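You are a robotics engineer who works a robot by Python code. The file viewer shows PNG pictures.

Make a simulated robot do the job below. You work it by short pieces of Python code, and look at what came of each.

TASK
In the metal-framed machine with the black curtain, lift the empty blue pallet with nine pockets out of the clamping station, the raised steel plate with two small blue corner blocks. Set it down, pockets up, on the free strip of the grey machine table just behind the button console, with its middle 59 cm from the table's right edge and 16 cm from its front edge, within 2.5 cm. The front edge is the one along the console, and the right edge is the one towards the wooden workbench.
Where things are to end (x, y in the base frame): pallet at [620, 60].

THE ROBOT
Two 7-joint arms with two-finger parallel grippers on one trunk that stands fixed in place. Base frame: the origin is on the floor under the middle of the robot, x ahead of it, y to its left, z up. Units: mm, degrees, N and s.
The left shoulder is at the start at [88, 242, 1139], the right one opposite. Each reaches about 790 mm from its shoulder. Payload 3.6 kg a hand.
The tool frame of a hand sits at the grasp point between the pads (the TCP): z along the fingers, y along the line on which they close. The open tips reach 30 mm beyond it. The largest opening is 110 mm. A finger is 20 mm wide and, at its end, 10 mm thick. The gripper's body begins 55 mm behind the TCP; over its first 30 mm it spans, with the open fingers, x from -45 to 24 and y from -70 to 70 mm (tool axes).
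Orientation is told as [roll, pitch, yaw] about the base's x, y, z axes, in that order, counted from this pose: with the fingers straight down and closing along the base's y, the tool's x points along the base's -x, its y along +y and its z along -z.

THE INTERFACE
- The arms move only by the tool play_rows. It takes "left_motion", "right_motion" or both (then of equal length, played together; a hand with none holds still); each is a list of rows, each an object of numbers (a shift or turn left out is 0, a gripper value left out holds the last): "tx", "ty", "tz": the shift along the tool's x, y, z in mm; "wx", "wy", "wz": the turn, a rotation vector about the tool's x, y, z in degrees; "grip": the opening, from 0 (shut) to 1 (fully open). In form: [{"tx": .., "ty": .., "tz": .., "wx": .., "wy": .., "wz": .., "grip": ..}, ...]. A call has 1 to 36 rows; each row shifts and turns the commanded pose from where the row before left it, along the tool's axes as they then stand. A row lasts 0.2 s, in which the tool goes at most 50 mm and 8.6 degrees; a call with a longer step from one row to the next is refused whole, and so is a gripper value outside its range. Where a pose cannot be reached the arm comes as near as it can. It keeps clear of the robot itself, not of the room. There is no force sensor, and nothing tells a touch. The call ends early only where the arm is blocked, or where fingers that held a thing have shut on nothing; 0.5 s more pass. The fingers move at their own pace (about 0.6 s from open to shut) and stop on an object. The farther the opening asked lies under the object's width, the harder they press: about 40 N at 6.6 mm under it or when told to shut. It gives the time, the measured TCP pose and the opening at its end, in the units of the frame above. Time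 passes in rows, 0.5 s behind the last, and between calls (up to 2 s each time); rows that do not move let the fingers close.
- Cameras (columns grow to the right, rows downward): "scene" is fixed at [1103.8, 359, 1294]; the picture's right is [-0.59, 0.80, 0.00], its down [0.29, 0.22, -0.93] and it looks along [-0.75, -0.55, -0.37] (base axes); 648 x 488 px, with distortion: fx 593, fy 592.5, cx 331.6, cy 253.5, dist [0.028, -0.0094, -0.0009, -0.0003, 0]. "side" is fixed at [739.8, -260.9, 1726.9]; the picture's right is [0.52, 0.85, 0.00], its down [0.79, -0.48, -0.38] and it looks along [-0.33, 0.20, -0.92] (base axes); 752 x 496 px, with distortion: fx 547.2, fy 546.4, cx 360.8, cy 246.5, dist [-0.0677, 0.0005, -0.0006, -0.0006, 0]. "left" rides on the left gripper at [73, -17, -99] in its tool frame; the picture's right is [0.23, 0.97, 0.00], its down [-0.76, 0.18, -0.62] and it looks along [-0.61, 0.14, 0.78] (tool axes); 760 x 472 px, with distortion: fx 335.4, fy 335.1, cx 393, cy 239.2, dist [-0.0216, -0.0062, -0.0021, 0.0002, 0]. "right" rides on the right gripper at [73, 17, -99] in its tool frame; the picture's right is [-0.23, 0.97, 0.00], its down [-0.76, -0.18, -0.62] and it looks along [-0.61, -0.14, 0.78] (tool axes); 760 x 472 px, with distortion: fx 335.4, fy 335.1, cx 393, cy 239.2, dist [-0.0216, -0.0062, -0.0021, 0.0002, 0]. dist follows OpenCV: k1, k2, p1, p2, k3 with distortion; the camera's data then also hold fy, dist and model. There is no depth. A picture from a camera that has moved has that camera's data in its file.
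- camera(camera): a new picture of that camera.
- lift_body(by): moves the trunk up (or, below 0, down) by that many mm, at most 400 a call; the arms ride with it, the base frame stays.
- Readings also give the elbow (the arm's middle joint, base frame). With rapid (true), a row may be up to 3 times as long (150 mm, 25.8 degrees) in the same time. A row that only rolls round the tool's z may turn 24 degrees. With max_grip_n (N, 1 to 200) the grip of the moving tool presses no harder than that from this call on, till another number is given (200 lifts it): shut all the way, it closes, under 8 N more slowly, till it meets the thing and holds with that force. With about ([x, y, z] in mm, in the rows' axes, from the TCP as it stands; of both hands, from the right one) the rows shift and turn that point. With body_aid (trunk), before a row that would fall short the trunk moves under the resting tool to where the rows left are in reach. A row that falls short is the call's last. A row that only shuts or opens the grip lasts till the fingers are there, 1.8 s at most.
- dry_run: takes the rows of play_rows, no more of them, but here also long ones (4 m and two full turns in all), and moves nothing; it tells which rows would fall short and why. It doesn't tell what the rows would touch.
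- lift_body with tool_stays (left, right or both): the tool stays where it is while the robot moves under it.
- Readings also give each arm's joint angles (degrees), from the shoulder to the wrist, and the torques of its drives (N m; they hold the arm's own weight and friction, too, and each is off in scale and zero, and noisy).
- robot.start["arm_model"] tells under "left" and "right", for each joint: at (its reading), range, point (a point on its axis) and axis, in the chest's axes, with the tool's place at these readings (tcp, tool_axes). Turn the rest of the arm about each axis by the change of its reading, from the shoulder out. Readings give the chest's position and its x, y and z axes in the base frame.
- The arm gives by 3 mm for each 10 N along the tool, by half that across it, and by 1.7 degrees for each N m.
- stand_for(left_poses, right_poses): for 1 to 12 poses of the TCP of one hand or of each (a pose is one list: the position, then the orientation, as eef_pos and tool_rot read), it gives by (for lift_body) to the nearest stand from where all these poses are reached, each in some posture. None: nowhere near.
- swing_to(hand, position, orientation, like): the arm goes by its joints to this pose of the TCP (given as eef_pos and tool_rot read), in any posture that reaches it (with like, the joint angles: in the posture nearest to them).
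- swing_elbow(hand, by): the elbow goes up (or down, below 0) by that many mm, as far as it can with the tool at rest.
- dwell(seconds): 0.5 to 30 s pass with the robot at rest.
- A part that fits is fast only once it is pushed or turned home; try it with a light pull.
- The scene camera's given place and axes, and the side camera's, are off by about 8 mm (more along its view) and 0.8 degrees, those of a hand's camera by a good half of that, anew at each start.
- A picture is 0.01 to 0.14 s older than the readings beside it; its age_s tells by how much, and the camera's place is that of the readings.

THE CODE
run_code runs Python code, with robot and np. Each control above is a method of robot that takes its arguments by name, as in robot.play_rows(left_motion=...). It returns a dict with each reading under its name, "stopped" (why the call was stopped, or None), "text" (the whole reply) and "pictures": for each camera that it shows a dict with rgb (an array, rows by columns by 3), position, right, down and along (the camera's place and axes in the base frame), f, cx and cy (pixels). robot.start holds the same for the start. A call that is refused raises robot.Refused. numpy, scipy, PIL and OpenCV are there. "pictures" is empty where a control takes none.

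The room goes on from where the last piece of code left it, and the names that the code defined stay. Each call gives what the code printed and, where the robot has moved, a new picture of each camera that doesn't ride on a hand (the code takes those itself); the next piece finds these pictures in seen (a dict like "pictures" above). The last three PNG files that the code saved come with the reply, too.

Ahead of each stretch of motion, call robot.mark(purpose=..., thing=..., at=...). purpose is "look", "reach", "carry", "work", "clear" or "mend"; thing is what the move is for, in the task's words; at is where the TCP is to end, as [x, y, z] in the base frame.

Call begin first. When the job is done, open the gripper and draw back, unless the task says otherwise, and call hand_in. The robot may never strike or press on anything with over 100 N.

Request:
begin()

```text
The code runs in /workdir/runs/start0.
clock: 0.0
left_eef_pos: [393.0, 124.3, 1167.8]
left_tool_rot: [0.0, 0.1, 0.0]
left_opening: 110.0
left_joint angles: [131.5, 34.6, -83.9, 110.1, -103.3, 128.0, -145.2]
left_joint torques: [11.52, -0.35, 6.13, -2.84, -0.01, -0.08, 0.08]
left_elbow: [321.1, 393.7, 1281.6]
right_eef_pos: [346.1, -221.9, 1239.8]
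right_tool_rot: [-0.1, 0.2, -0.1]
right_opening: 110.1
right_joint angles: [146.1, 49.5, -85.9, 110.7, -106.4, 148.2, -168.6]
right_joint torques: [9.49, -3.85, 4.86, -3.87, -0.04, 0.01, -0.05]
right_elbow: [244.5, -459.4, 1300.6]
trunk travel left (down, up): [-256.0, 507.0]
chest position: [69.3, -0.8, 1143.7]
chest axes: [[0.9817, -0.0002, -0.1902], [0.0002, 1.0, 0.0], [0.1902, -0.0001, 0.9817]]
at 0 s; pictures: scene, side
```

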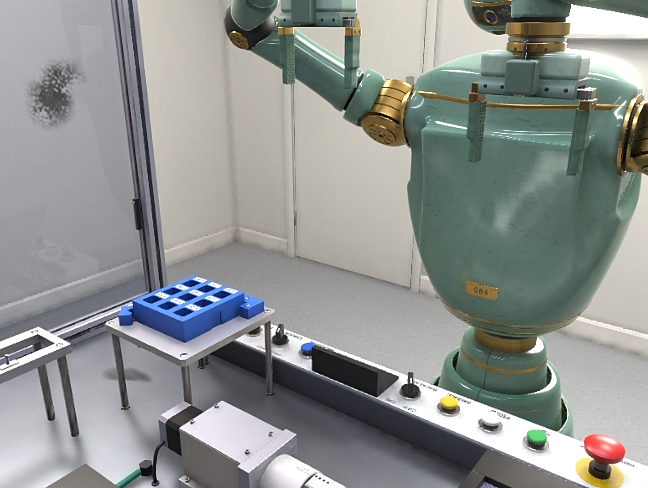

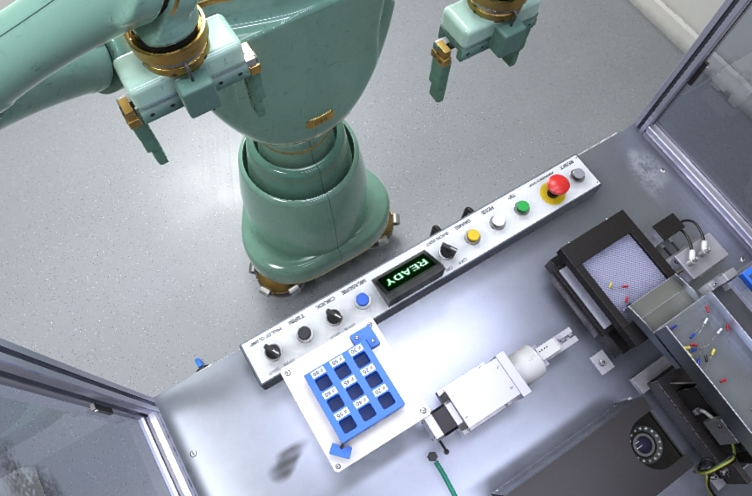

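```python
import cv2, json
from PIL import Image
S=robot.start
print(S.keys())
for k,v in S['pictures'].items():
    print(k,{a:b for a,b in v.items() if a!='rgb'})
print(json.dumps(S['arm_model'],default=str))
def save(rgb,name,box=None,s=1):
    im=Image.fromarray(np.asarray(rgb).astype(np.uint8))
    if box: im=im.crop(box)
    if s!=1: im=im.resize((int(im.width*s),int(im.height*s)),Image.LANCZOS)
    im.save(name)
save(S['pictures']['scene']['rgb'],'a.png',(90,250,300,400),5)
save(S['pictures']['side']['rgb'],'b.png',(240,280,460,490),5)
r=robot.camera(camera='right'); l=robot.camera(camera='left')
print(r.keys(), r['pictures'].keys())
R0=r['pictures']['right'];L0=l['pictures']['left']
save(np.vstack([R0['rgb'],L0['rgb']]),'c.png')
print({a:b for a,b in R0.items() if a!='rgb'})
```

```text
dict_keys(['stopped', 'text', 'clock', 'left_eef_pos', 'left_tool_rot', 'left_opening', 'left_joint angles', 'left_joint torques', 'left_elbow', 'right_eef_pos', 'right_tool_rot', 'right_opening', 'right_joint angles', 'right_joint torques', 'right_elbow', 'trunk travel left (down, up)', 'chest position', 'chest axes', 'pictures', 'arm_model'])
scene {'position': array([1103.8,  359. , 1294. ]), 'right': array([-0.5948,  0.8039,  0.    ]), 'down': array([ 0.2943,  0.2177, -0.9306]), 'along': array([-0.7481, -0.5535, -0.3661]), 'f': 593.0, 'cx': 331.6, 'cy': 253.5, 'fy': 592.5, 'dist': array([ 0.028 , -0.0094, -0.0009, -0.0003,  0.    ]), 'model': 'radial', 'age_s': 0.015}
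right {'position': array([ 271.7, -204.4, 1338.6]), 'right': array([2.278e-01, 9.737e-01, 1.000e-04]), 'down': array([ 0.762 , -0.1784,  0.6227]), 'along': array([ 0.6062, -0.1417, -0.7825]), 'f': 335.4, 'cx': 393.0, 'cy': 239.2, 'fy': 335.1, 'dist': array([-0.0216, -0.0062, -0.0021,  0.0002,  0.    ]), 'model': 'radial', 'age_s': 0.048}
left {'position': array([ 320.1,  107.5, 1264.7]), 'right': array([-2.276e-01,  9.738e-01, -2.000e-04]), 'down': array([0.7623, 0.1783, 0.6222]), 'along': array([ 0.6059,  0.1414, -0.7828]), 'f': 335.4, 'cx': 393.0, 'cy': 239.2, 'fy': 335.1, 'dist': array([-0.0216, -0.0062, -0.0021,  0.0002,  0.    ]), 'model': 'radial', 'age_s': 0.036}
side {'position': array([ 739.8, -260.9, 1726.9]), 'right': array([0.5242, 0.8516, 0.    ]), 'down': array([ 0.787 , -0.4844, -0.382 ]), 'along': array([-0.3253,  0.2002, -0.9242]), 'f': 547.2, 'cx': 360.8, 'cy': 246.5, 'fy': 546.4, 'dist': array([-0.0677,  0.0005, -0.0006, -0.0006,  0.    ]), 'model': 'radial', 'age_s': 0.024}
{"left": {"at": [131.5, 34.56, -83.88, 110.08, -103.34, 128.02, -145.23], "range": [[-66.0, 170.0], [-23.0, 147.0], [-147.0, 147.0], [2.0, 144.0], [-164.0, 164.0], [-164.0, 164.0], [-172.0, 172.0]], "point": [[19.4, 173.7, 0.2], [19.4, 241.8, 0.2], [77.1, 294.9, 51.3], [221.9, 394.9, 183.8], [253.3, 313.4, 225.3], [276.5, 124.7, 272.0], [286.9, 124.7, 218.0]], "axis": [[0.0, -1.0, 0.0], [-0.6631, 0.0, 0.7486], [-0.6164, -0.5674, -0.546], [0.7046, -0.0879, -0.7042], [-0.1185, 0.9638, -0.2388], [0.3895, 0.7117, 0.5846], [-0.19, 0.0003, 0.9818]], "slides": [false, false, false, false, false, false, false], "tcp": [312.6, 124.6, 85.5], "tool_axes": [[-0.9818, -0.0004, -0.19], [-0.0003, 1.0, -0.0004], [0.19, -0.0003, -0.9818]]}, "right": {"at": [146.07, 49.47, -85.86, 110.73, -106.38, 148.16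, -168.63], "range": [[-66.0, 170.0], [-23.0, 147.0], [-147.0, 147.0], [2.0, 144.0], [-164.0, 164.0], [-164.0, 164.0], [-172.0, 172.0]], "point": [[19.4, -173.6, 0.2], [19.4, -241.7, 0.2], [53.3, -312.8, 50.7], [143.0, -459.9, 188.0], [176.1, -393.3, 249.7], [217.5, -221.9, 334.9], [227.9, -221.8, 280.9]], "axis": [[0.0, -1.0, 0.0], [0.83, 0.0, -0.5577], [0.3624, -0.7601, 0.5394], [-0.8584, -0.0468, 0.5108], [0.2111, 0.8753, 0.4351], [-0.0731, 0.8491, -0.5231], [0.1895, 0.0005, -0.9819]], "slides": [false, false, false, false, false, false, false], "tcp": [253.5, -221.8, 148.4], "tool_axes": [[-0.9819, -0.0002, -0.1895], [-0.0003, 1.0, 0.0004], [0.1895, 0.0005, -0.9819]]}}
dict_keys(['stopped', 'text', 'taken', 'pictures']) dict_keys(['right'])
{'position': array([ 271.7, -204.4, 1338.6]), 'right': array([2.278e-01, 9.737e-01, 1.000e-04]), 'down': array([ 0.762 , -0.1784,  0.6227]), 'along': array([ 0.6062, -0.1417, -0.7825]), 'f': 335.4, 'cx': 393.0, 'cy': 239.2, 'fy': 335.1, 'dist': array([-0.0216, -0.0062, -0.0021,  0.0002,  0.    ]), 'model': 'radial', 'age_s': 0.048}
at 0 s; pictures: a.png, b.png, c.png
```

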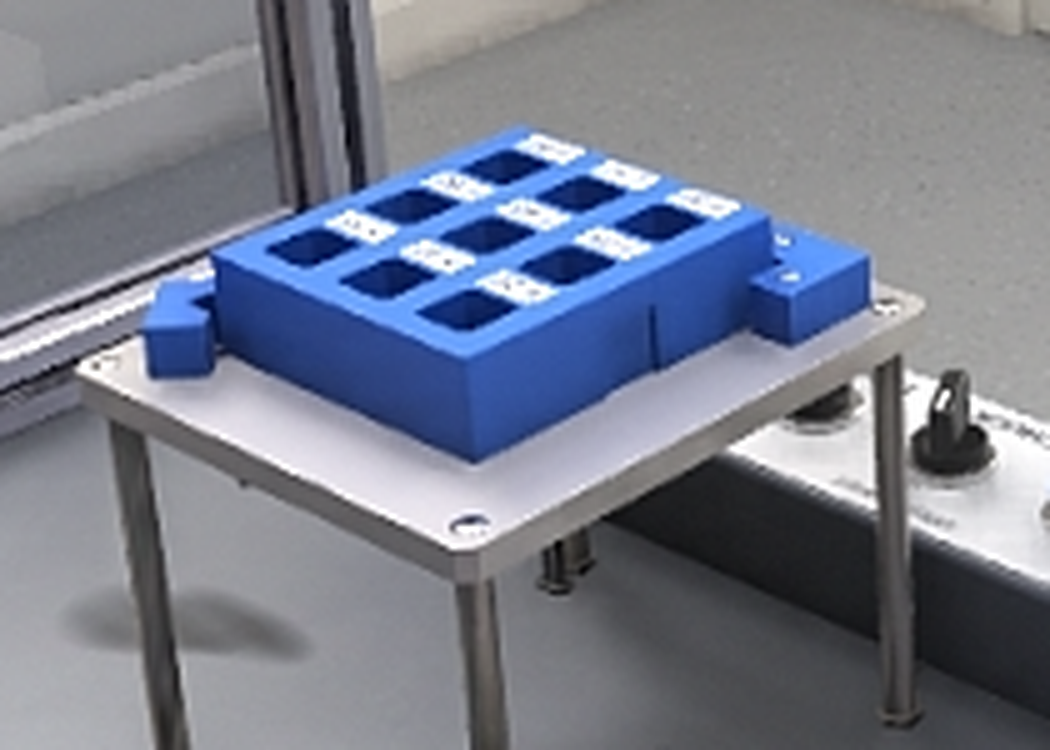

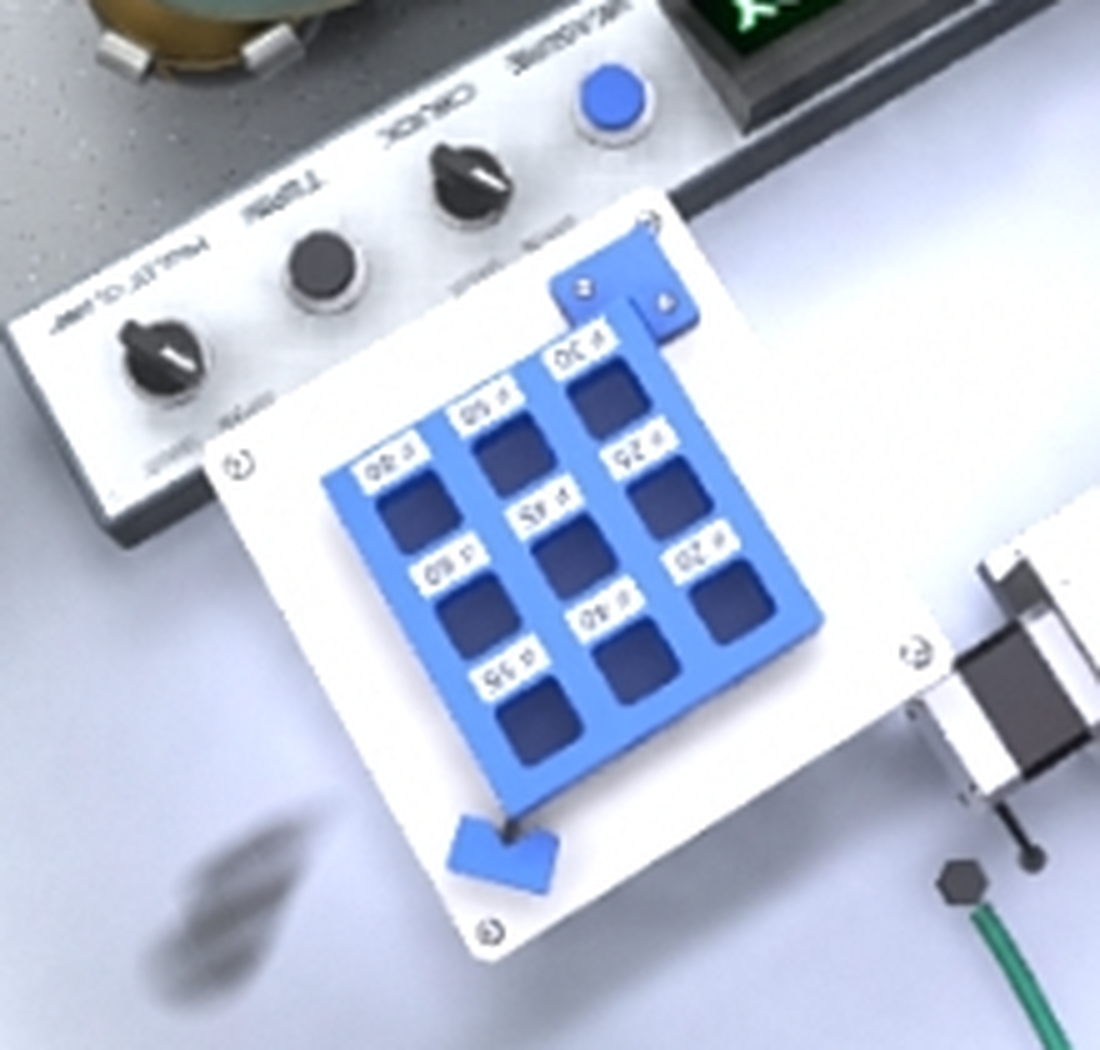

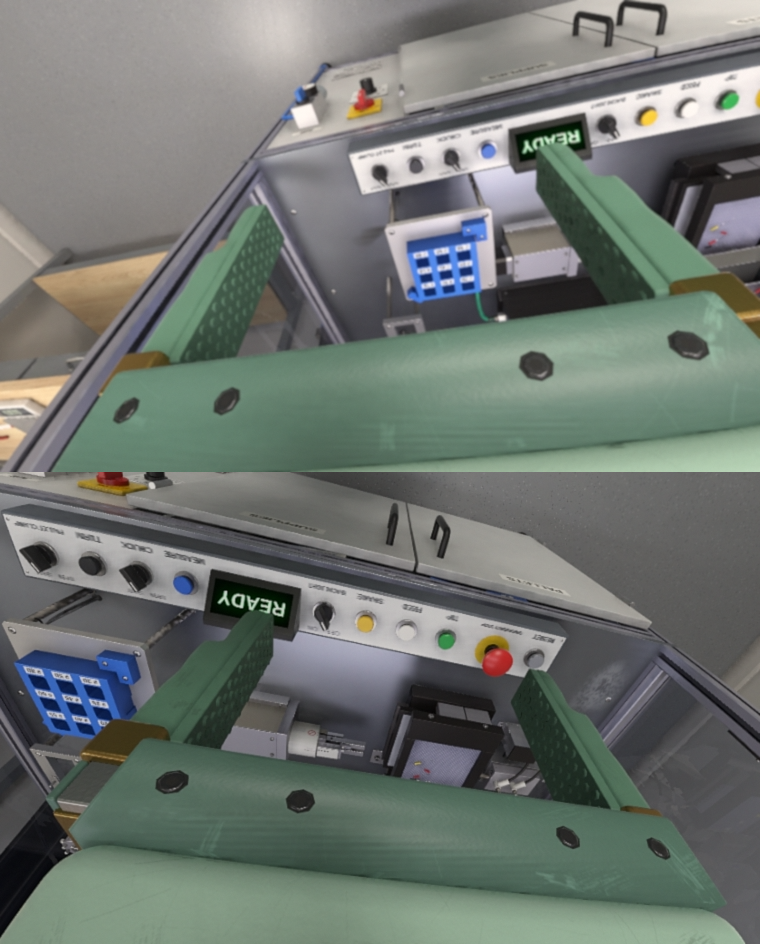

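```python
im=Image.fromarray(L0['rgb']).crop((0,30,220,280)).resize((1100,1250),Image.BICUBIC).rotate(180); im.save('a.png')
im=Image.fromarray(S['pictures']['side']['rgb']).crop((240,280,380,400)).resize((1120,960),Image.BICUBIC).rotate(150); im.save('b.png')
im=Image.fromarray(R0['rgb']).crop((350,130,520,330)).resize((1020,1200),Image.BICUBIC).rotate(180); im.save('c.png')
```

```text
at 0 s; pictures: a.png, b.png, c.png
```

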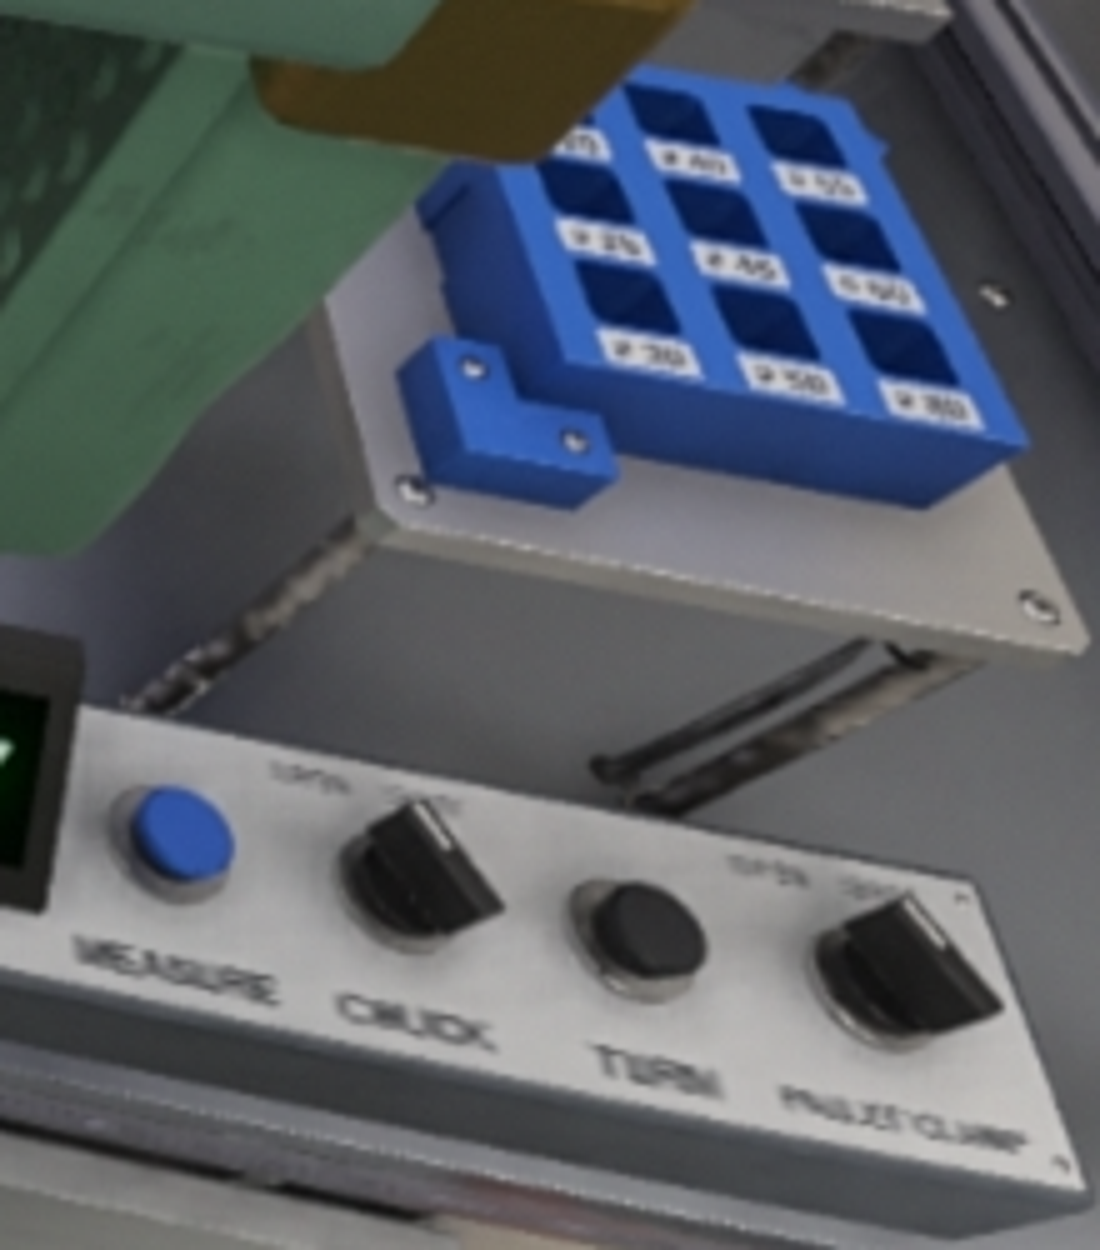

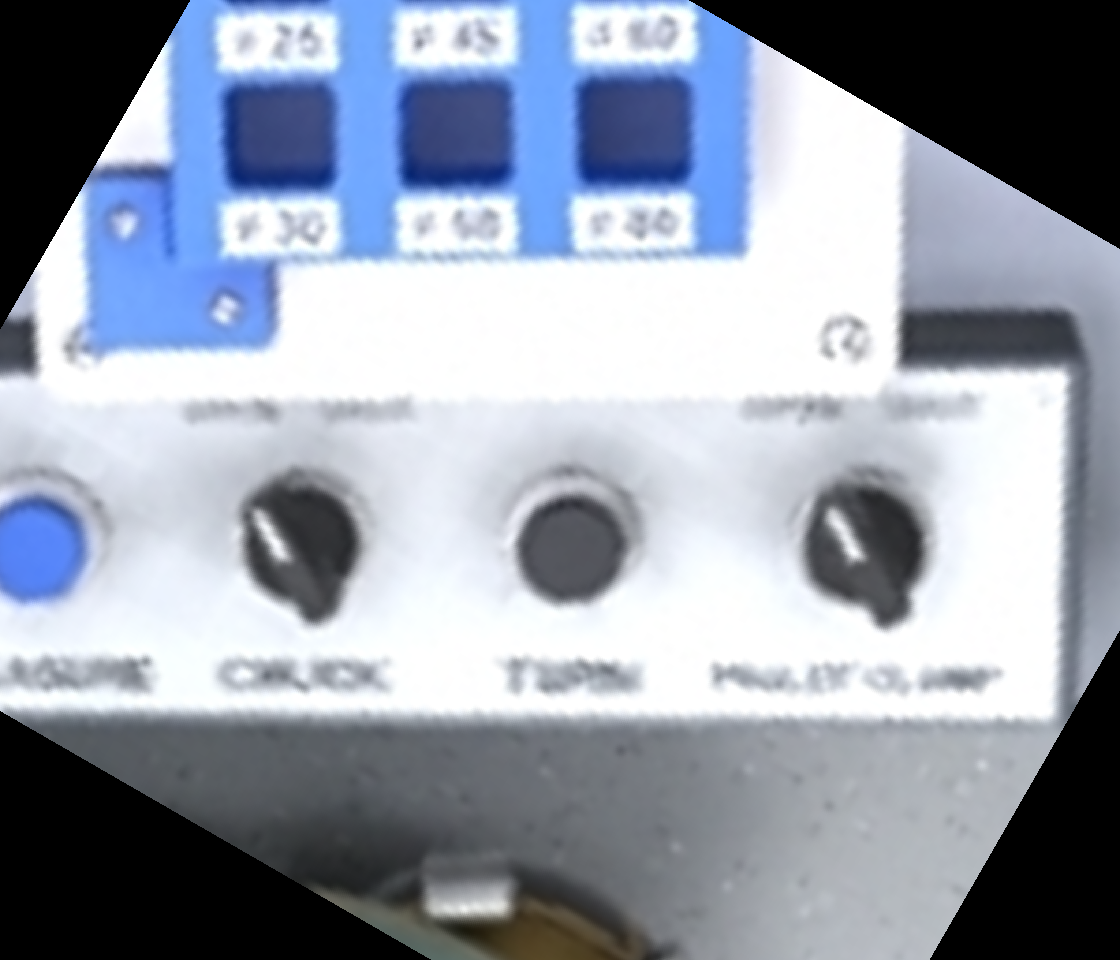

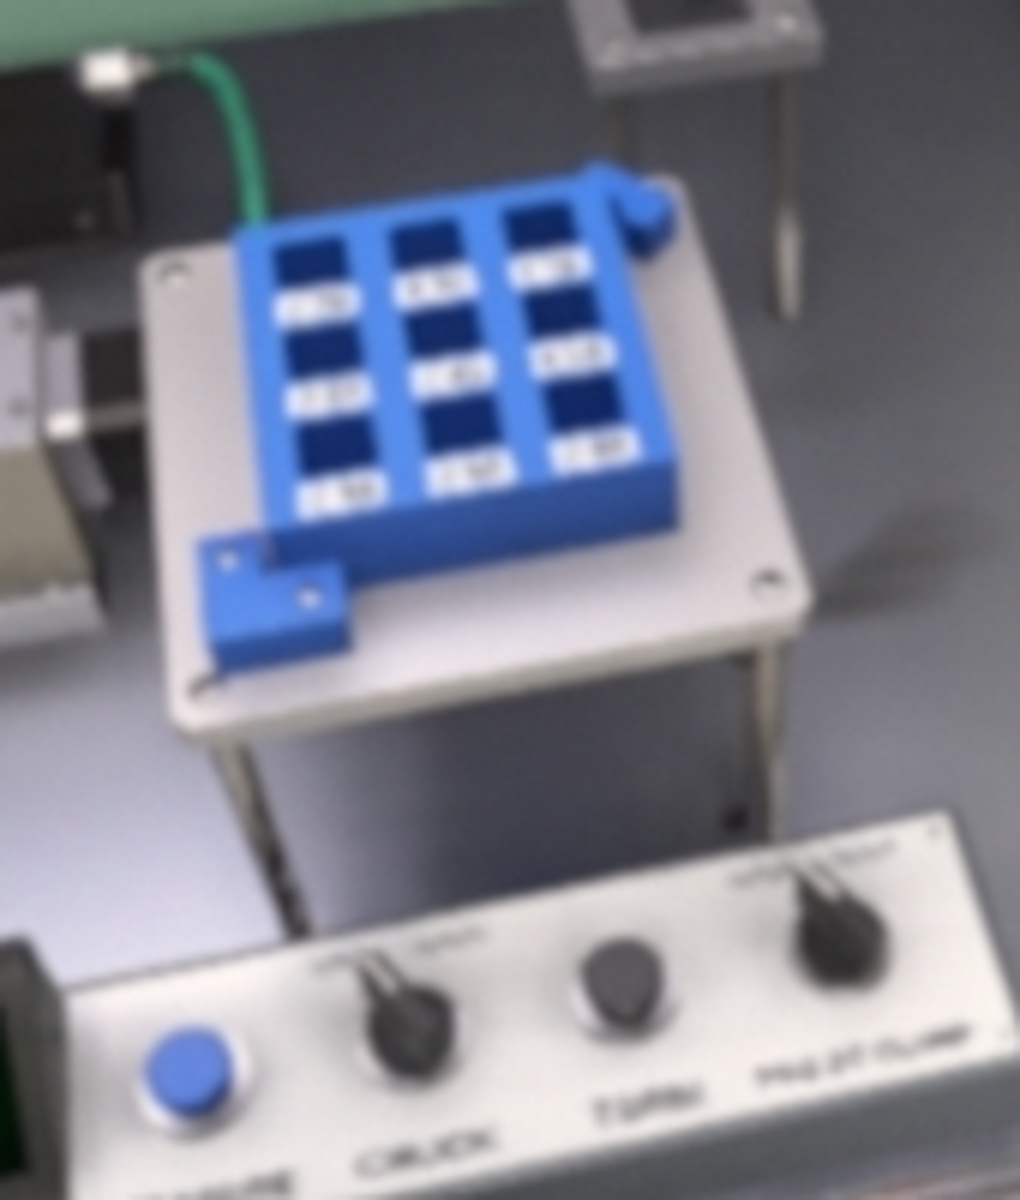

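```python
from scipy.spatial.transform import Rotation as Rot
from scipy.optimize import least_squares
def KD(c): return np.array([[c['f'],0,c['cx']],[0,c['fy'],c['cy']],[0,0,1.]]),np.array(c['dist'],float)
def RM(c):
    M=np.array([c['right'],c['down'],c['along']],float); u,s,vt=np.linalg.svd(M); return u@vt
def ray(c,uv):
    K,D=KD(c); p=cv2.undistortPoints(np.array([[uv]],float),K,D)[0,0]
    d=RM(c).T@np.array([p[0],p[1],1]); return np.array(c['position'],float),d/np.linalg.norm(d)
def proj(c,P):
    K,D=KD(c); P=np.atleast_2d(np.array(P,float)); Q=(P-c['position'])@RM(c).T
    return cv2.projectPoints(Q,np.zeros(3),np.zeros(3),K,D)[0][:,0]
def tri(obs):
    A=np.zeros((3,3));b=np.zeros(3)
    for c,uv in obs:
        o,d=ray(c,uv);M=np.eye(3)-np.outer(d,d);A+=M;b+=M@o
    P=np.linalg.solve(A,b)
    return P,[np.round(proj(c,P)[0]-uv,1) for c,uv in obs]
def onz(c,uv,z):
    o,d=ray(c,uv);return o+d*(z-o[2])/d[2]
SC=S['pictures']['scene'];SD=S['pictures']['side']
sd=lambda u,v:(240+u/5-.5,280+v/5-.5)
sc=lambda u,v:(90+u/5-.5,250+v/5-.5)
rr=lambda u,v:(350+(1020-u)/6-.5,130+(1200-v)/6-.5)
ll=lambda u,v:(0+(1100-u)/5-.5,30+(1250-v)/5-.5)
cams={'sc':SC,'sd':SD,'r':R0,'l':L0}
OBS={
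'A':{'sd':sd(322,481),'sc':sc(520,126),'r':rr(675,455),'l':ll(1030,443)},
'B':{'sd':sd(628,297),'sc':sc(771,213),'r':rr(272,530),'l':ll(566,361)},
'C':{'sd':sd(824,620),'sc':sc(472,358),'r':rr(236,232)},
'D':{'sd':sd(510,812),'sc':sc(213,252),'l':ll(848,100)},
'Abot':{'r':rr(677,528),'l':ll(925,508)},
'sFR':{'sd':sd(238,464),'r':rr(768,583),'l':ll(1038,606)},
'sFL':{'sd':sd(648,221),'sc':sc(884,306),'r':rr(207,688),'l':ll(413,490)},
'sBL':{'sd':sd(915,652),'sc':sc(468,525),'r':rr(173,277)},
'sBR':{'sd':sd(490,932),'sc':sc(103,363)},
'b1':{'sd':sd(584,289),'sc':sc(783,240),'r':rr(310,597),'l':ll(574,440)},
'b2':{'sd':sd(666,302),'sc':sc(791,277),'r':rr(228,559),'l':ll(474,367)},
'blue':{'sd':sd(612,97),'r':rr(188,1070),'l':ll(184,834)},
'conBR':{'sd':sd(108,520),'r':rr(945,812),'l':ll(975,880)},
'conFR':{'sd':sd(5,325),'l':ll(1088,1190)},
}
for k,o in OBS.items():
    P,e=tri([(cams[c],np.array(uv)) for c,uv in o.items()]);print(k,P.round(1),dict(zip(o,[tuple(x) for x in np.array(e).tolist()])))
save(SC['rgb'],'a.png',(140,310,648,488),3)
save(SD['rgb'],'b.png',(350,130,700,470),4)
save(L0['rgb'],'c.png',(180,70,680,340),3)
```

```text
A [ 594.7 -261.7  955.7] {'sd': (1.8, 0.2), 'sc': (0.7, -0.4), 'r': (-2.2, -2.5), 'l': (-0.7, 3.4)}
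B [ 594.3 -161.7  955.4] {'sd': (1.4, -0.0), 'sc': (1.4, 0.1), 'r': (-2.4, -2.2), 'l': (-1.2, 3.5)}
C [ 700.1 -161.3  959.5] {'sd': (3.4, -0.8), 'sc': (-0.9, -1.7), 'r': (-2.3, -1.4)}
D [ 697.  -263.6  953.4] {'sd': (0.9, 0.2), 'sc': (0.6, 1.0), 'l': (-2.2, 0.1)}
Abot [ 592.6 -258.4  929.3] {'r': (-0.5, -2.7), 'l': (-0.7, 3.6)}
sFR [ 572.  -279.6  926.4] {'sd': (2.1, -0.1), 'r': (-1.7, -2.5), 'l': (-2.0, 2.7)}
sFL [ 572.9 -140.2  925.8] {'sd': (1.9, 0.2), 'sc': (2.5, -0.2), 'r': (-3.6, -2.0), 'l': (-1.0, 3.6)}
sBL [ 720.1 -140.2  930.1] {'sd': (3.7, -0.6), 'sc': (0.8, -1.3), 'r': (-3.1, -0.7)}
sBR [ 719.3 -285.8  924.9] {'sd': (0.0, 0.3), 'sc': (0.3, -0.1)}
b1 [ 583.2 -168.7  941.4] {'sd': (2.0, -0.2), 'sc': (1.6, -0.1), 'r': (-3.3, -1.9), 'l': (-0.8, 3.3)}
b2 [ 599.  -150.3  942. ] {'sd': (2.1, -0.3), 'sc': (1.7, -0.2), 'r': (-3.5, -2.0), 'l': (-0.7, 3.4)}
blue [ 511.6 -114.9  849. ] {'sd': (1.7, -1.7), 'r': (-3.2, -1.6), 'l': (0.2, 3.1)}
conBR [ 547.  -326.3  837.5] {'sd': (1.9, -0.2), 'r': (-1.6, -1.8), 'l': (-1.1, 2.0)}
conFR [ 471.4 -328.3  833.6] {'sd': (0.4, 0.2), 'l': (-0.7, -0.6)}
at 0 s; pictures: a.png, b.png, c.png
```

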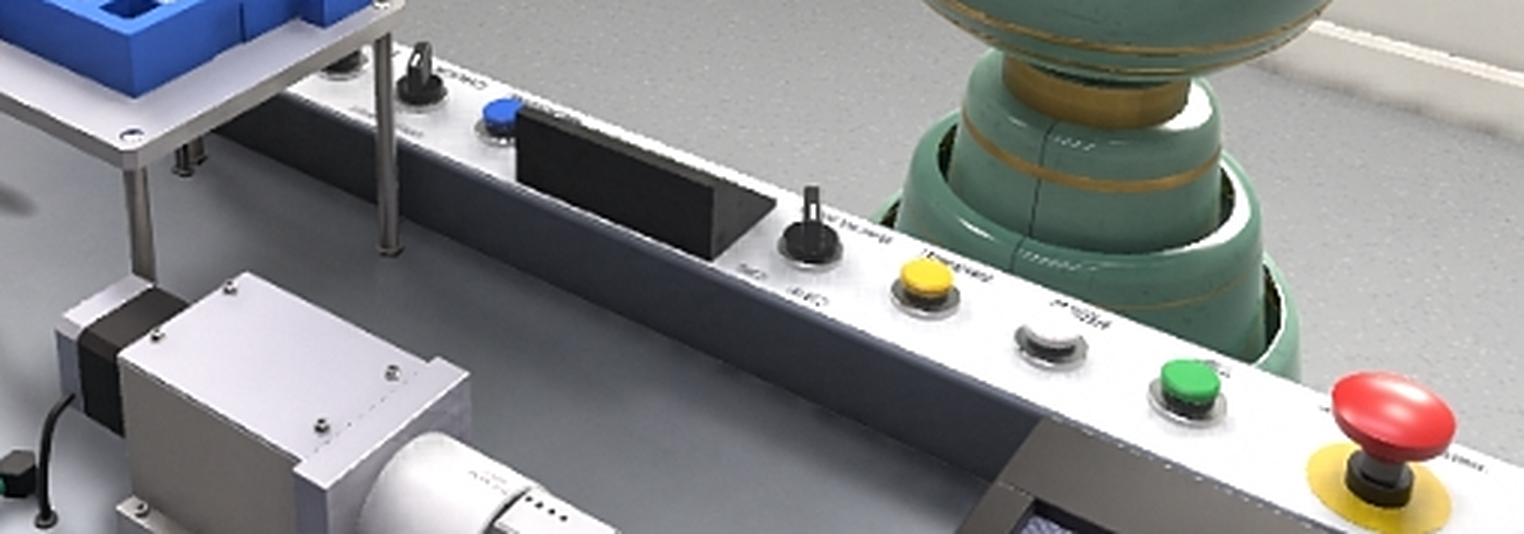

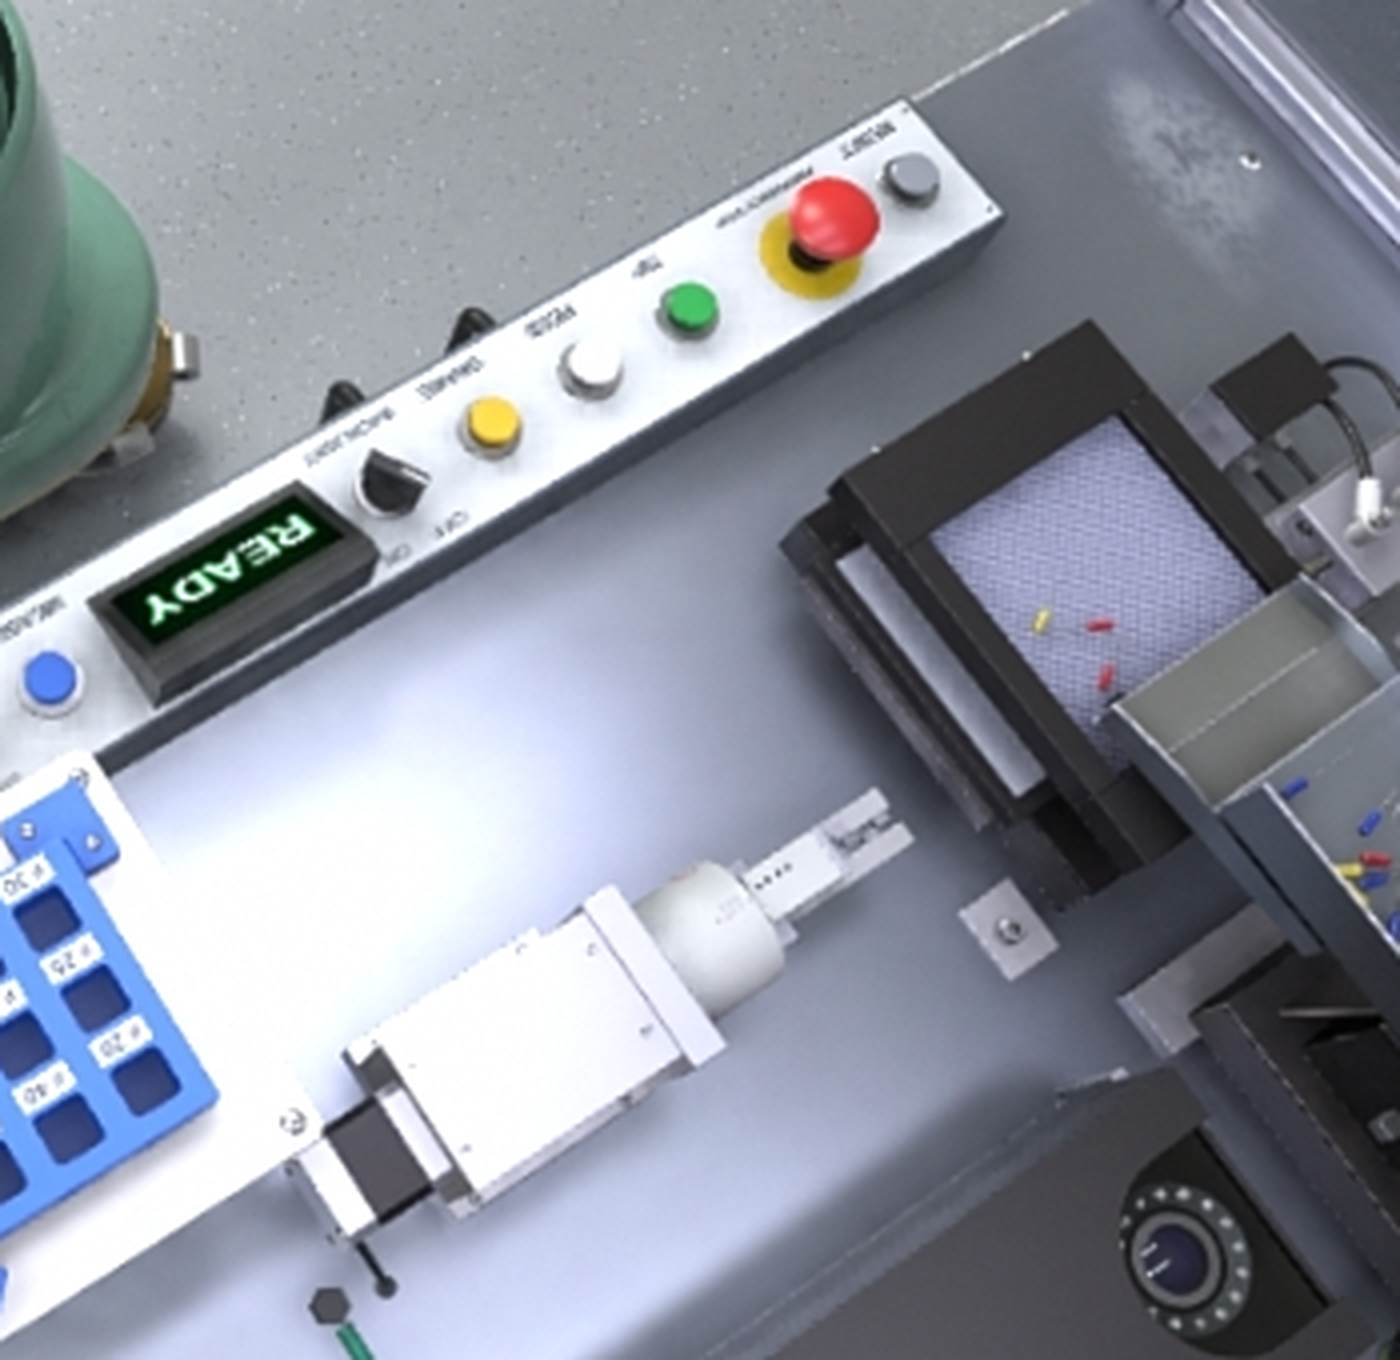

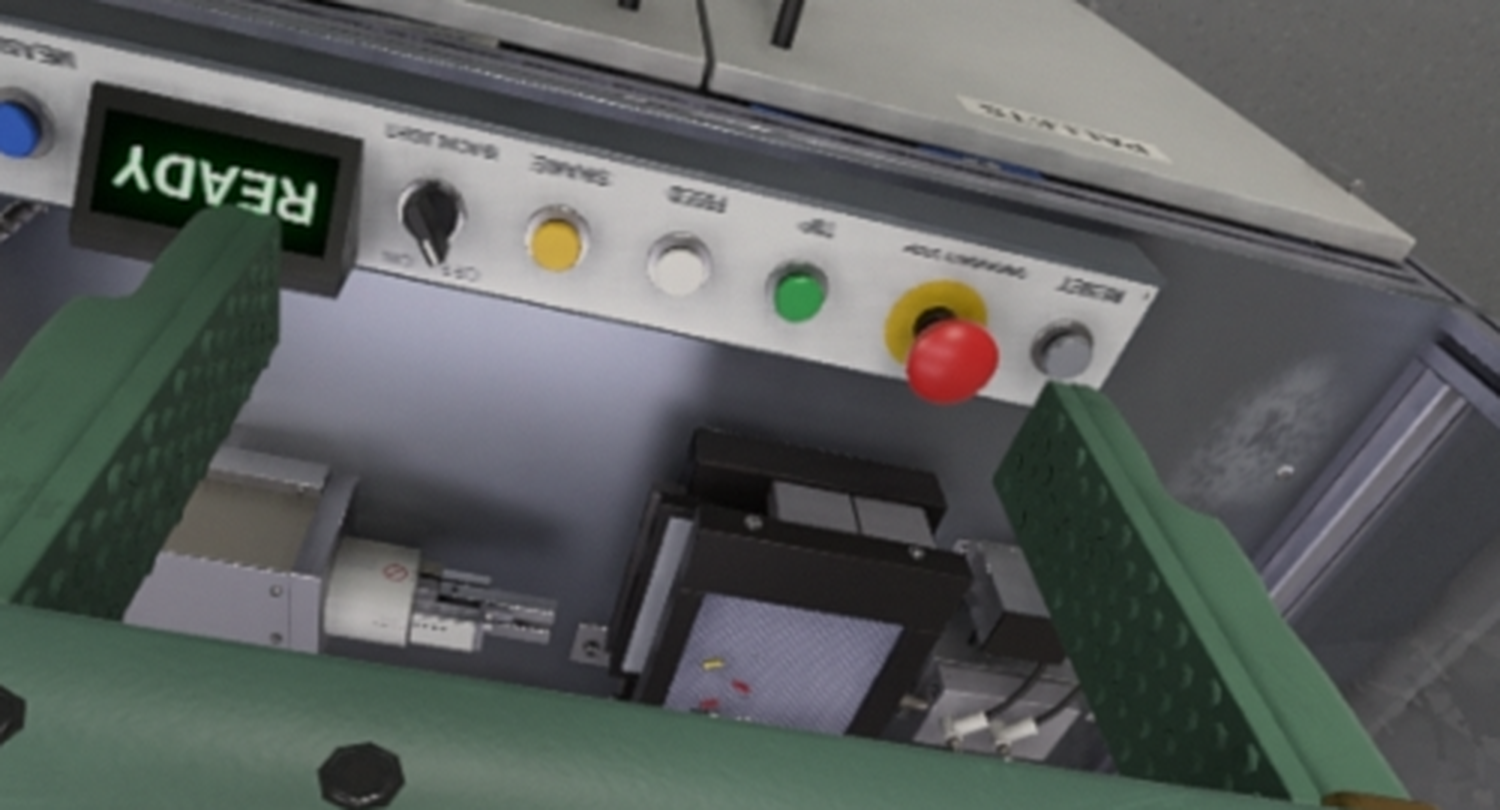

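```python
sc2=lambda u,v:(140+u/3-.5,310+v/3-.5)
sd2=lambda u,v:(350+u/4-.5,130+v/4-.5)
l2=lambda u,v:(180+u/3-.5,70+v/3-.5)
OBS.update({
'yellow':{'sc':sc2(927,271),'sd':sd2(493,420),'l':l2(555,246),'r':(647,117)},
'green':{'sc':sc2(1191,377),'sd':sd2(691,305),'l':l2(798,298),'r':(730,100)},
'dispBL':{'sc':sc2(712,186),'sd':sd2(379,556),'l':l2(337,297)},
'dispBR':{'sc':sc2(516,113),'l':l2(70,246)},
'dispFL':{'sc':sc2(777,201),'sd':sd2(298,480),'l':l2(363,141)},
'conFL':{'sd':sd2(905,99),'l':l2(1158,287)},
'tscrew':{'sd':sd2(1250,160),'l':l2(1286,471)},
'mscrew1':{'sc':sc2(393,373),'sd':sd2(592,949),'l':l2(276,590)},
'mscrew2':{'sc':sc2(322,426),'sd':sd2(646,1030),'l':l2(276,638)},
'mcorner':{'sc':sc2(470,373),'sd':sd2(612,884),'l':l2(321,577)},
'feedFR':{'sc':sc2(1043,408),'sd':sd2(838,476),'l':l2(700,528)},
'feedFL':{'sd':sd2(1090,319),'l':l2(968,577)},
'ypart':{'sd':sd2(1042,621),'l':l2(712,664)},
'sq':{'sd':sd2(1010,930),'l':l2(593,648)},
'jaw':{'sd':sd2(877,788),'l':l2(555,612)},
})
def adj(c,x):
    c2=dict(c);M=RM(c)@Rot.from_rotvec(np.radians(x[3:6])).as_matrix().T
    c2['position']=np.array(c['position'])+x[:3];c2['right'],c2['down'],c2['along']=M;return c2
def bundle(cams,OBS):
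    cn=list(cams);pn=list(OBS)
    P0=np.array([tri([(cams[c],np.array(uv)) for c,uv in OBS[k].items()])[0] for k in pn])
    def f(x):
        cs={c:adj(cams[c],x[6*i:6*i+6]) for i,c in enumerate(cn)};P=x[6*len(cn):].reshape(-1,3);r=[]
        for i,c in enumerate(cn):
            s=1 if c in('sc','sd') else .55
            r+=list(x[6*i:6*i+3]/(5*s))+list(x[6*i+3:6*i+6]/(.5*s))
        for k,p in zip(pn,P):
            for c,uv in OBS[k].items(): r+=list((proj(cs[c],p)[0]-uv)/.5)
        return np.array(r)
    s=least_squares(f,np.r_[np.zeros(6*len(cn)),P0.ravel()],loss='soft_l1',f_scale=2)
    x=s.x
    return {c:adj(cams[c],x[6*i:6*i+6]) for i,c in enumerate(cn)},dict(zip(pn,x[6*len(cn):].reshape(-1,3))),x[:6*len(cn)].reshape(-1,6)
CS,PT,X=bundle(cams,OBS);print(X.round(2))
for k,p in PT.items(): print(k,p.round(1),max(np.abs(proj(CS[c],p)[0]-uv).max() for c,uv in OBS[k].items()).round(1))
for z in (790,800,810): print(z,'legFL foot',onz(CS['sc'],sc2(390,253),z).round(1))
print(robot.stand_for(right_poses=[[646,-212,965,0,0,0],[646,-212,1040,0,0,0]]))
print(robot.stand_for(right_poses=[[620,60,835,0,0,0]]))
print(robot.stand_for(right_poses=[[646,-212,965,0,0,0],[646,-212,1040,0,0,0],[620,60,1000,0,0,0],[620,60,835,0,0,0]]))
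```

```text
[[-0.07  8.42  2.92 -0.24  0.49  0.06]
 [-1.04 -1.25 -0.88  0.41  0.26  0.56]
 [ 0.76  0.39 -5.4  -0.29  0.18 -0.29]
 [-0.43 -2.1   4.06 -0.07 -0.26 -0.17]]
A [ 589.1 -261.1  962.2] 0.5
B [ 588.6 -161.9  961.6] 0.9
C [ 692.7 -161.8  961.7] 1.1
D [ 692.7 -260.8  962.2] 0.3
Abot [ 588.6 -260.5  933.6] 0.2
sFR [ 567.8 -279.1  931.9] 0.3
sFL [ 567.3 -140.6  932.2] 0.5
sBL [ 712.7 -141.   932. ] 0.4
sBR [ 715.3 -281.4  932.6] 0.4
b1 [ 577.5 -168.9  947.8] 0.2
b2 [ 593.2 -150.8  948.2] 0.2
blue [ 507.6 -116.6  856.4] 0.4
conBR [ 543.  -325.2  844.8] 0.3
conFR [ 470.  -325.1  844.5] 0.3
yellow [507.1 109.1 857. ] 0.7
green [507.2 220.5 856.2] 0.5
dispBL [539.5  22.7 882. ] 0.5
dispBR [540.2 -84.9 881.9] 0.4
dispFL [484.1  23.6 846.9] 0.1
conFL [469.4 383.3 845.4] 0.1
tscrew [573.  548.5 800.5] 0.3
mscrew1 [ 7.168e+02 -4.000e-01  8.853e+02] 0.4
mscrew2 [ 7.529e+02 -6.000e-01  8.857e+02] 0.2
mcorner [700.7  22.1 885.7] 0.2
feedFR [613.  200.7 899.8] 0.4
feedFL [613.4 340.  900.5] 0.6
ypart [706.8 233.6 896.6] 0.1
sq [803.1 183.3 806.7] 0.0
jaw [724.7 148.1 858.9] 0.3
790 legFL foot [ 559.7 -148.9  790. ]
800 legFL foot [ 570.5 -138.7  800. ]
810 legFL foot [ 581.2 -128.5  810. ]
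{'stopped': None, 'text': 'by: -200.0', 'by': -200.0, 'pictures': {}}
{'stopped': None, 'text': 'by: -200.0', 'by': -200.0, 'pictures': {}}
{'stopped': None, 'text': 'by: None', 'by': None, 'pictures': {}}
at 0 s; pictures: scene, side
```

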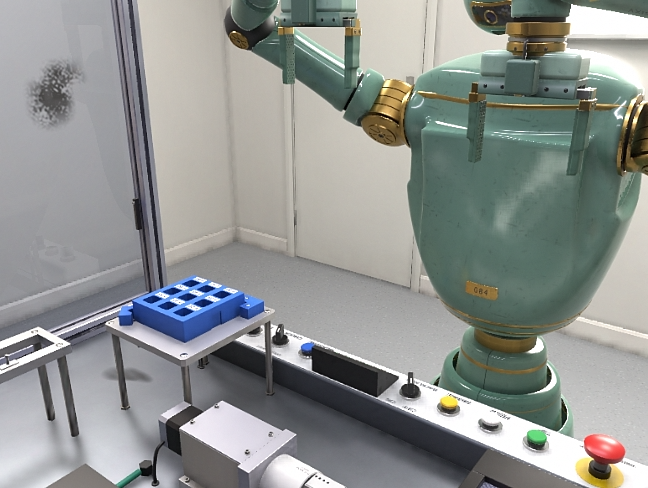

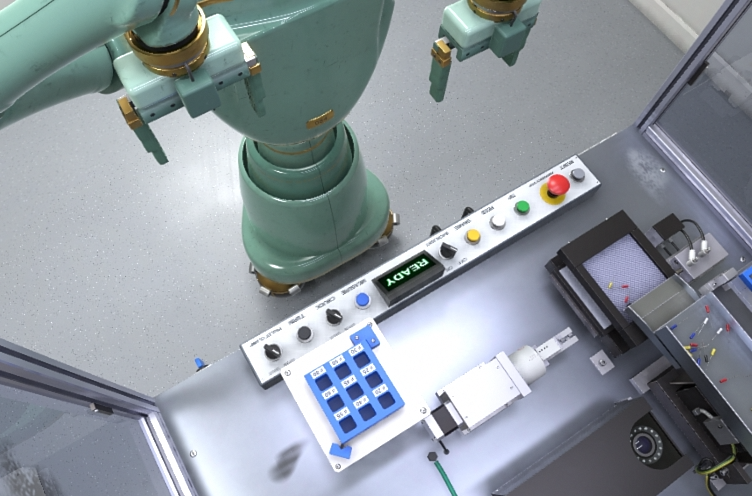

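```python
R00=np.diag([-1.,1,-1])
def toR(rpy): return Rot.from_euler('xyz',rpy,degrees=True).as_matrix()@R00
def torpy(R): return Rot.from_matrix(R@R00.T).as_euler('xyz',degrees=True)
AM=S['arm_model']
def fk(side,q,st=S):
    m=AM[side];R=np.eye(3);t=np.zeros(3);pts=[]
    for i in range(7):
        p=np.array(m['point'][i]);a=np.array(m['axis'][i]);a=a/np.linalg.norm(a)
        pts.append(R@p+t)
        Ri=Rot.from_rotvec(a*np.radians(q[i]-m['at'][i])).as_matrix()
        t=R@(p-Ri@p)+t;R=R@Ri
    C=np.array(st['chest axes']).T;c=np.array(st['chest position'])
    return C@(R@np.array(m['tcp'])+t)+c, C@R@np.array(m['tool_axes']).T,[C@p+c for p in pts]
p,R,pts=fk('right',AM['right']['at']);print(p,torpy(R),np.round(pts))
def row(p0,R0_,p1,R1,grip=None):
    t=R0_.T@(np.array(p1,float)-p0);w=Rot.from_matrix(R0_.T@R1).as_rotvec(degrees=True)
    d=dict(zip(['tx','ty','tz','wx','wy','wz'],map(float,np.r_[t,w])))
    if grip is not None:d['grip']=float(grip)
    return d
def rows_from(st,side,poses):
    p=np.array(st[side+'_eef_pos'],float);R=toR(st[side+'_tool_rot']);out=[]
    for ps in poses:
        p1=np.array(ps[:3],float);R1=toR(ps[3:6]);out.append(row(p,R,p1,R1,ps[6] if len(ps)>6 else None));p,R=p1,R1
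    return out
print(toR([0,-20,0]).round(2))
for th in (0,-10,-20,-30,-40):
    poses=[[635,-211,1060,0,th,0],[635,-211,967,0,th,0],[635,-211,1020,0,th,0],[614,60,1000,0,th,0],[614,60,835,0,th,0]]
    print(th,robot.dry_run(right_motion=rows_from(S,'right',poses))['text'])
    print('  stand',robot.stand_for(right_poses=poses)['by'],[robot.stand_for(right_poses=[p])['by'] for p in poses])
```

```text
[ 346.34227 -222.66554 1241.16858] [2.89352807e-02 4.15505461e-02 9.81523393e-05] [[  88. -174. 1140.]
 [  88. -243. 1140.]
 [ 131. -314. 1183.]
 [ 245. -461. 1301.]
 [ 290. -394. 1355.]
 [ 346. -223. 1431.]
 [ 346. -223. 1376.]]
[[-0.94  0.    0.34]
 [ 0.    1.    0.  ]
 [-0.34  0.   -0.94]]
0 right hand would fall short: row 1, 2, 3, 4, 5 (row 1: joint 7 at its end (1 is at the shoulder); short by 86.0 mm and 1.0 degrees; the last pose is in reach with the trunk moved by -150.0 mm; with body_aid the robot looks for a place from which the rows are in reach)
  stand None [-100.0, -200.0, -100.0, None, -200.0]
-10 every row is in reach
  stand -100.0 [-100.0, -200.0, -100.0, -100.0, -200.0]
-20 every row is in reach
  stand -100.0 [-100.0, 0.0, 0.0, -100.0, -100.0]
-30 every row is in reach
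  stand -100.0 [0.0, 0.0, 0.0, -100.0, -100.0]
-40 every row is in reach
  stand 0.0 [0.0, 0.0, 0.0, 0.0, -100.0]
at 0 s; pictures: scene, side
```

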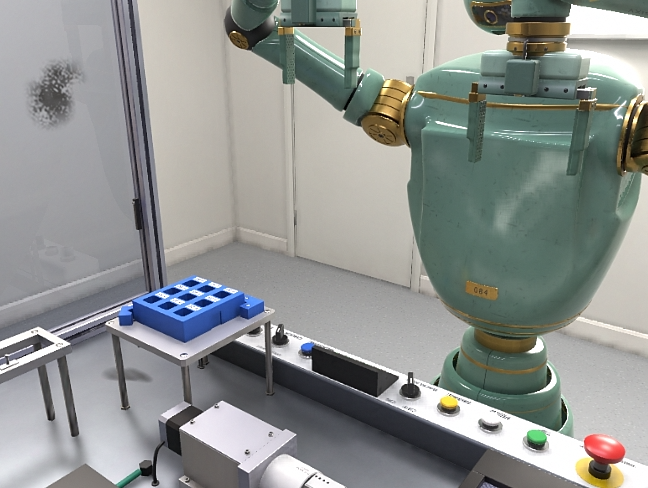

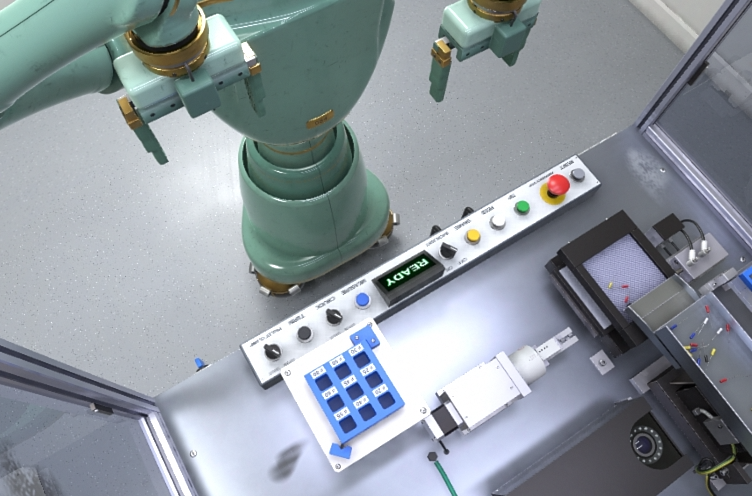

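```python
from scipy.interpolate import CubicSpline, PchipInterpolator
def path(st,side,wps,n,ease=True):
    W=np.array([list(st[side+'_eef_pos'])+list(st[side+'_tool_rot'])]+[list(w[:6]) for w in wps],float)
    d=np.linalg.norm(np.diff(W[:,:3],axis=0),axis=1)+2*np.linalg.norm(np.diff(W[:,3:],axis=0),axis=1)
    s=np.r_[0,np.cumsum(d)];s/=s[-1]
    f=PchipInterpolator(s,W);u=np.arange(1,n+1)/n
    if ease:u=u*u*(3-2*u)
    return [list(x) for x in f(u)]
for th in (-8,-10,-12,-14,-16):
    a=path(S,'right',[[520,-214,1150,0,th*.9,0],[628,-211,1025,0,th,0]],12)
    poses=a+[[635,-211,995,0,th,0],[636,-211,970,0,th,0],[636,-211,1015,0,th,0],[630,-160,1020,0,th,0],[622,-100,1015,0,th,0],[618,-40,1000,0,th,0],[616,10,975,0,th,0],[615,50,950,0,th,0],[615,60,920,0,th,0],[615,60,880,0,th,0],[615,60,850,0,th,0],[615,60,832,0,th,0]]
    print(th,robot.dry_run(right_motion=rows_from(S,'right',poses)))
def ony(c,uv,y):
    o,d=ray(c,uv);return o+d*(y-o[1])/d[1]
for uv in [(608,398),(660,370),(654,305)]:print(ony(CS['sc'],sc(*uv),-161.8).round(1))
print('knob top',ony(CS['sc'],sc2(812,187),53).round(1))
print('motor base',onz(CS['l'],l2(329,467),800).round(1),onz(CS['l'],l2(358,478),800).round(1))
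print('table front edge',onz(CS['sd'],sd2(1060,14),800).round(1),onz(CS['sd'],(200,372),800).round(1),'right',onz(CS['r'],(254,156),800).round(1))
save(SD['rgb'],'a.png',(90,0,560,180),3)
save(SC['rgb'],'b.png',(210,0,648,200),3)
save(R0['rgb'],'c.png',(80,120,760,400),2.2)
```

```text
-8 {'stopped': None, 'text': 'every row is in reach', 'every row is in reach': '', 'pictures': {}}
-10 {'stopped': None, 'text': 'every row is in reach', 'every row is in reach': '', 'pictures': {}}
-12 {'stopped': None, 'text': 'every row is in reach', 'every row is in reach': '', 'pictures': {}}
-14 {'stopped': None, 'text': 'every row is in reach', 'every row is in reach': '', 'pictures': {}}
-16 {'stopped': None, 'text': 'every row is in reach', 'every row is in reach': '', 'pictures': {}}
[ 649.6 -161.8  932.1]
[ 631.4 -161.8  932.5]
[ 631.8 -161.8  951.7]
knob top [506.6  53.  876.8]
motor base [696.7   5.8 800. ] [700.9  22.7 800. ]
table front edge [457.1 521.7 800. ] [ 463.3 -408.8  800. ] right [ 452.6 -494.   800. ]
at 0 s; pictures: scene, side, a.png, b.png, c.png
```

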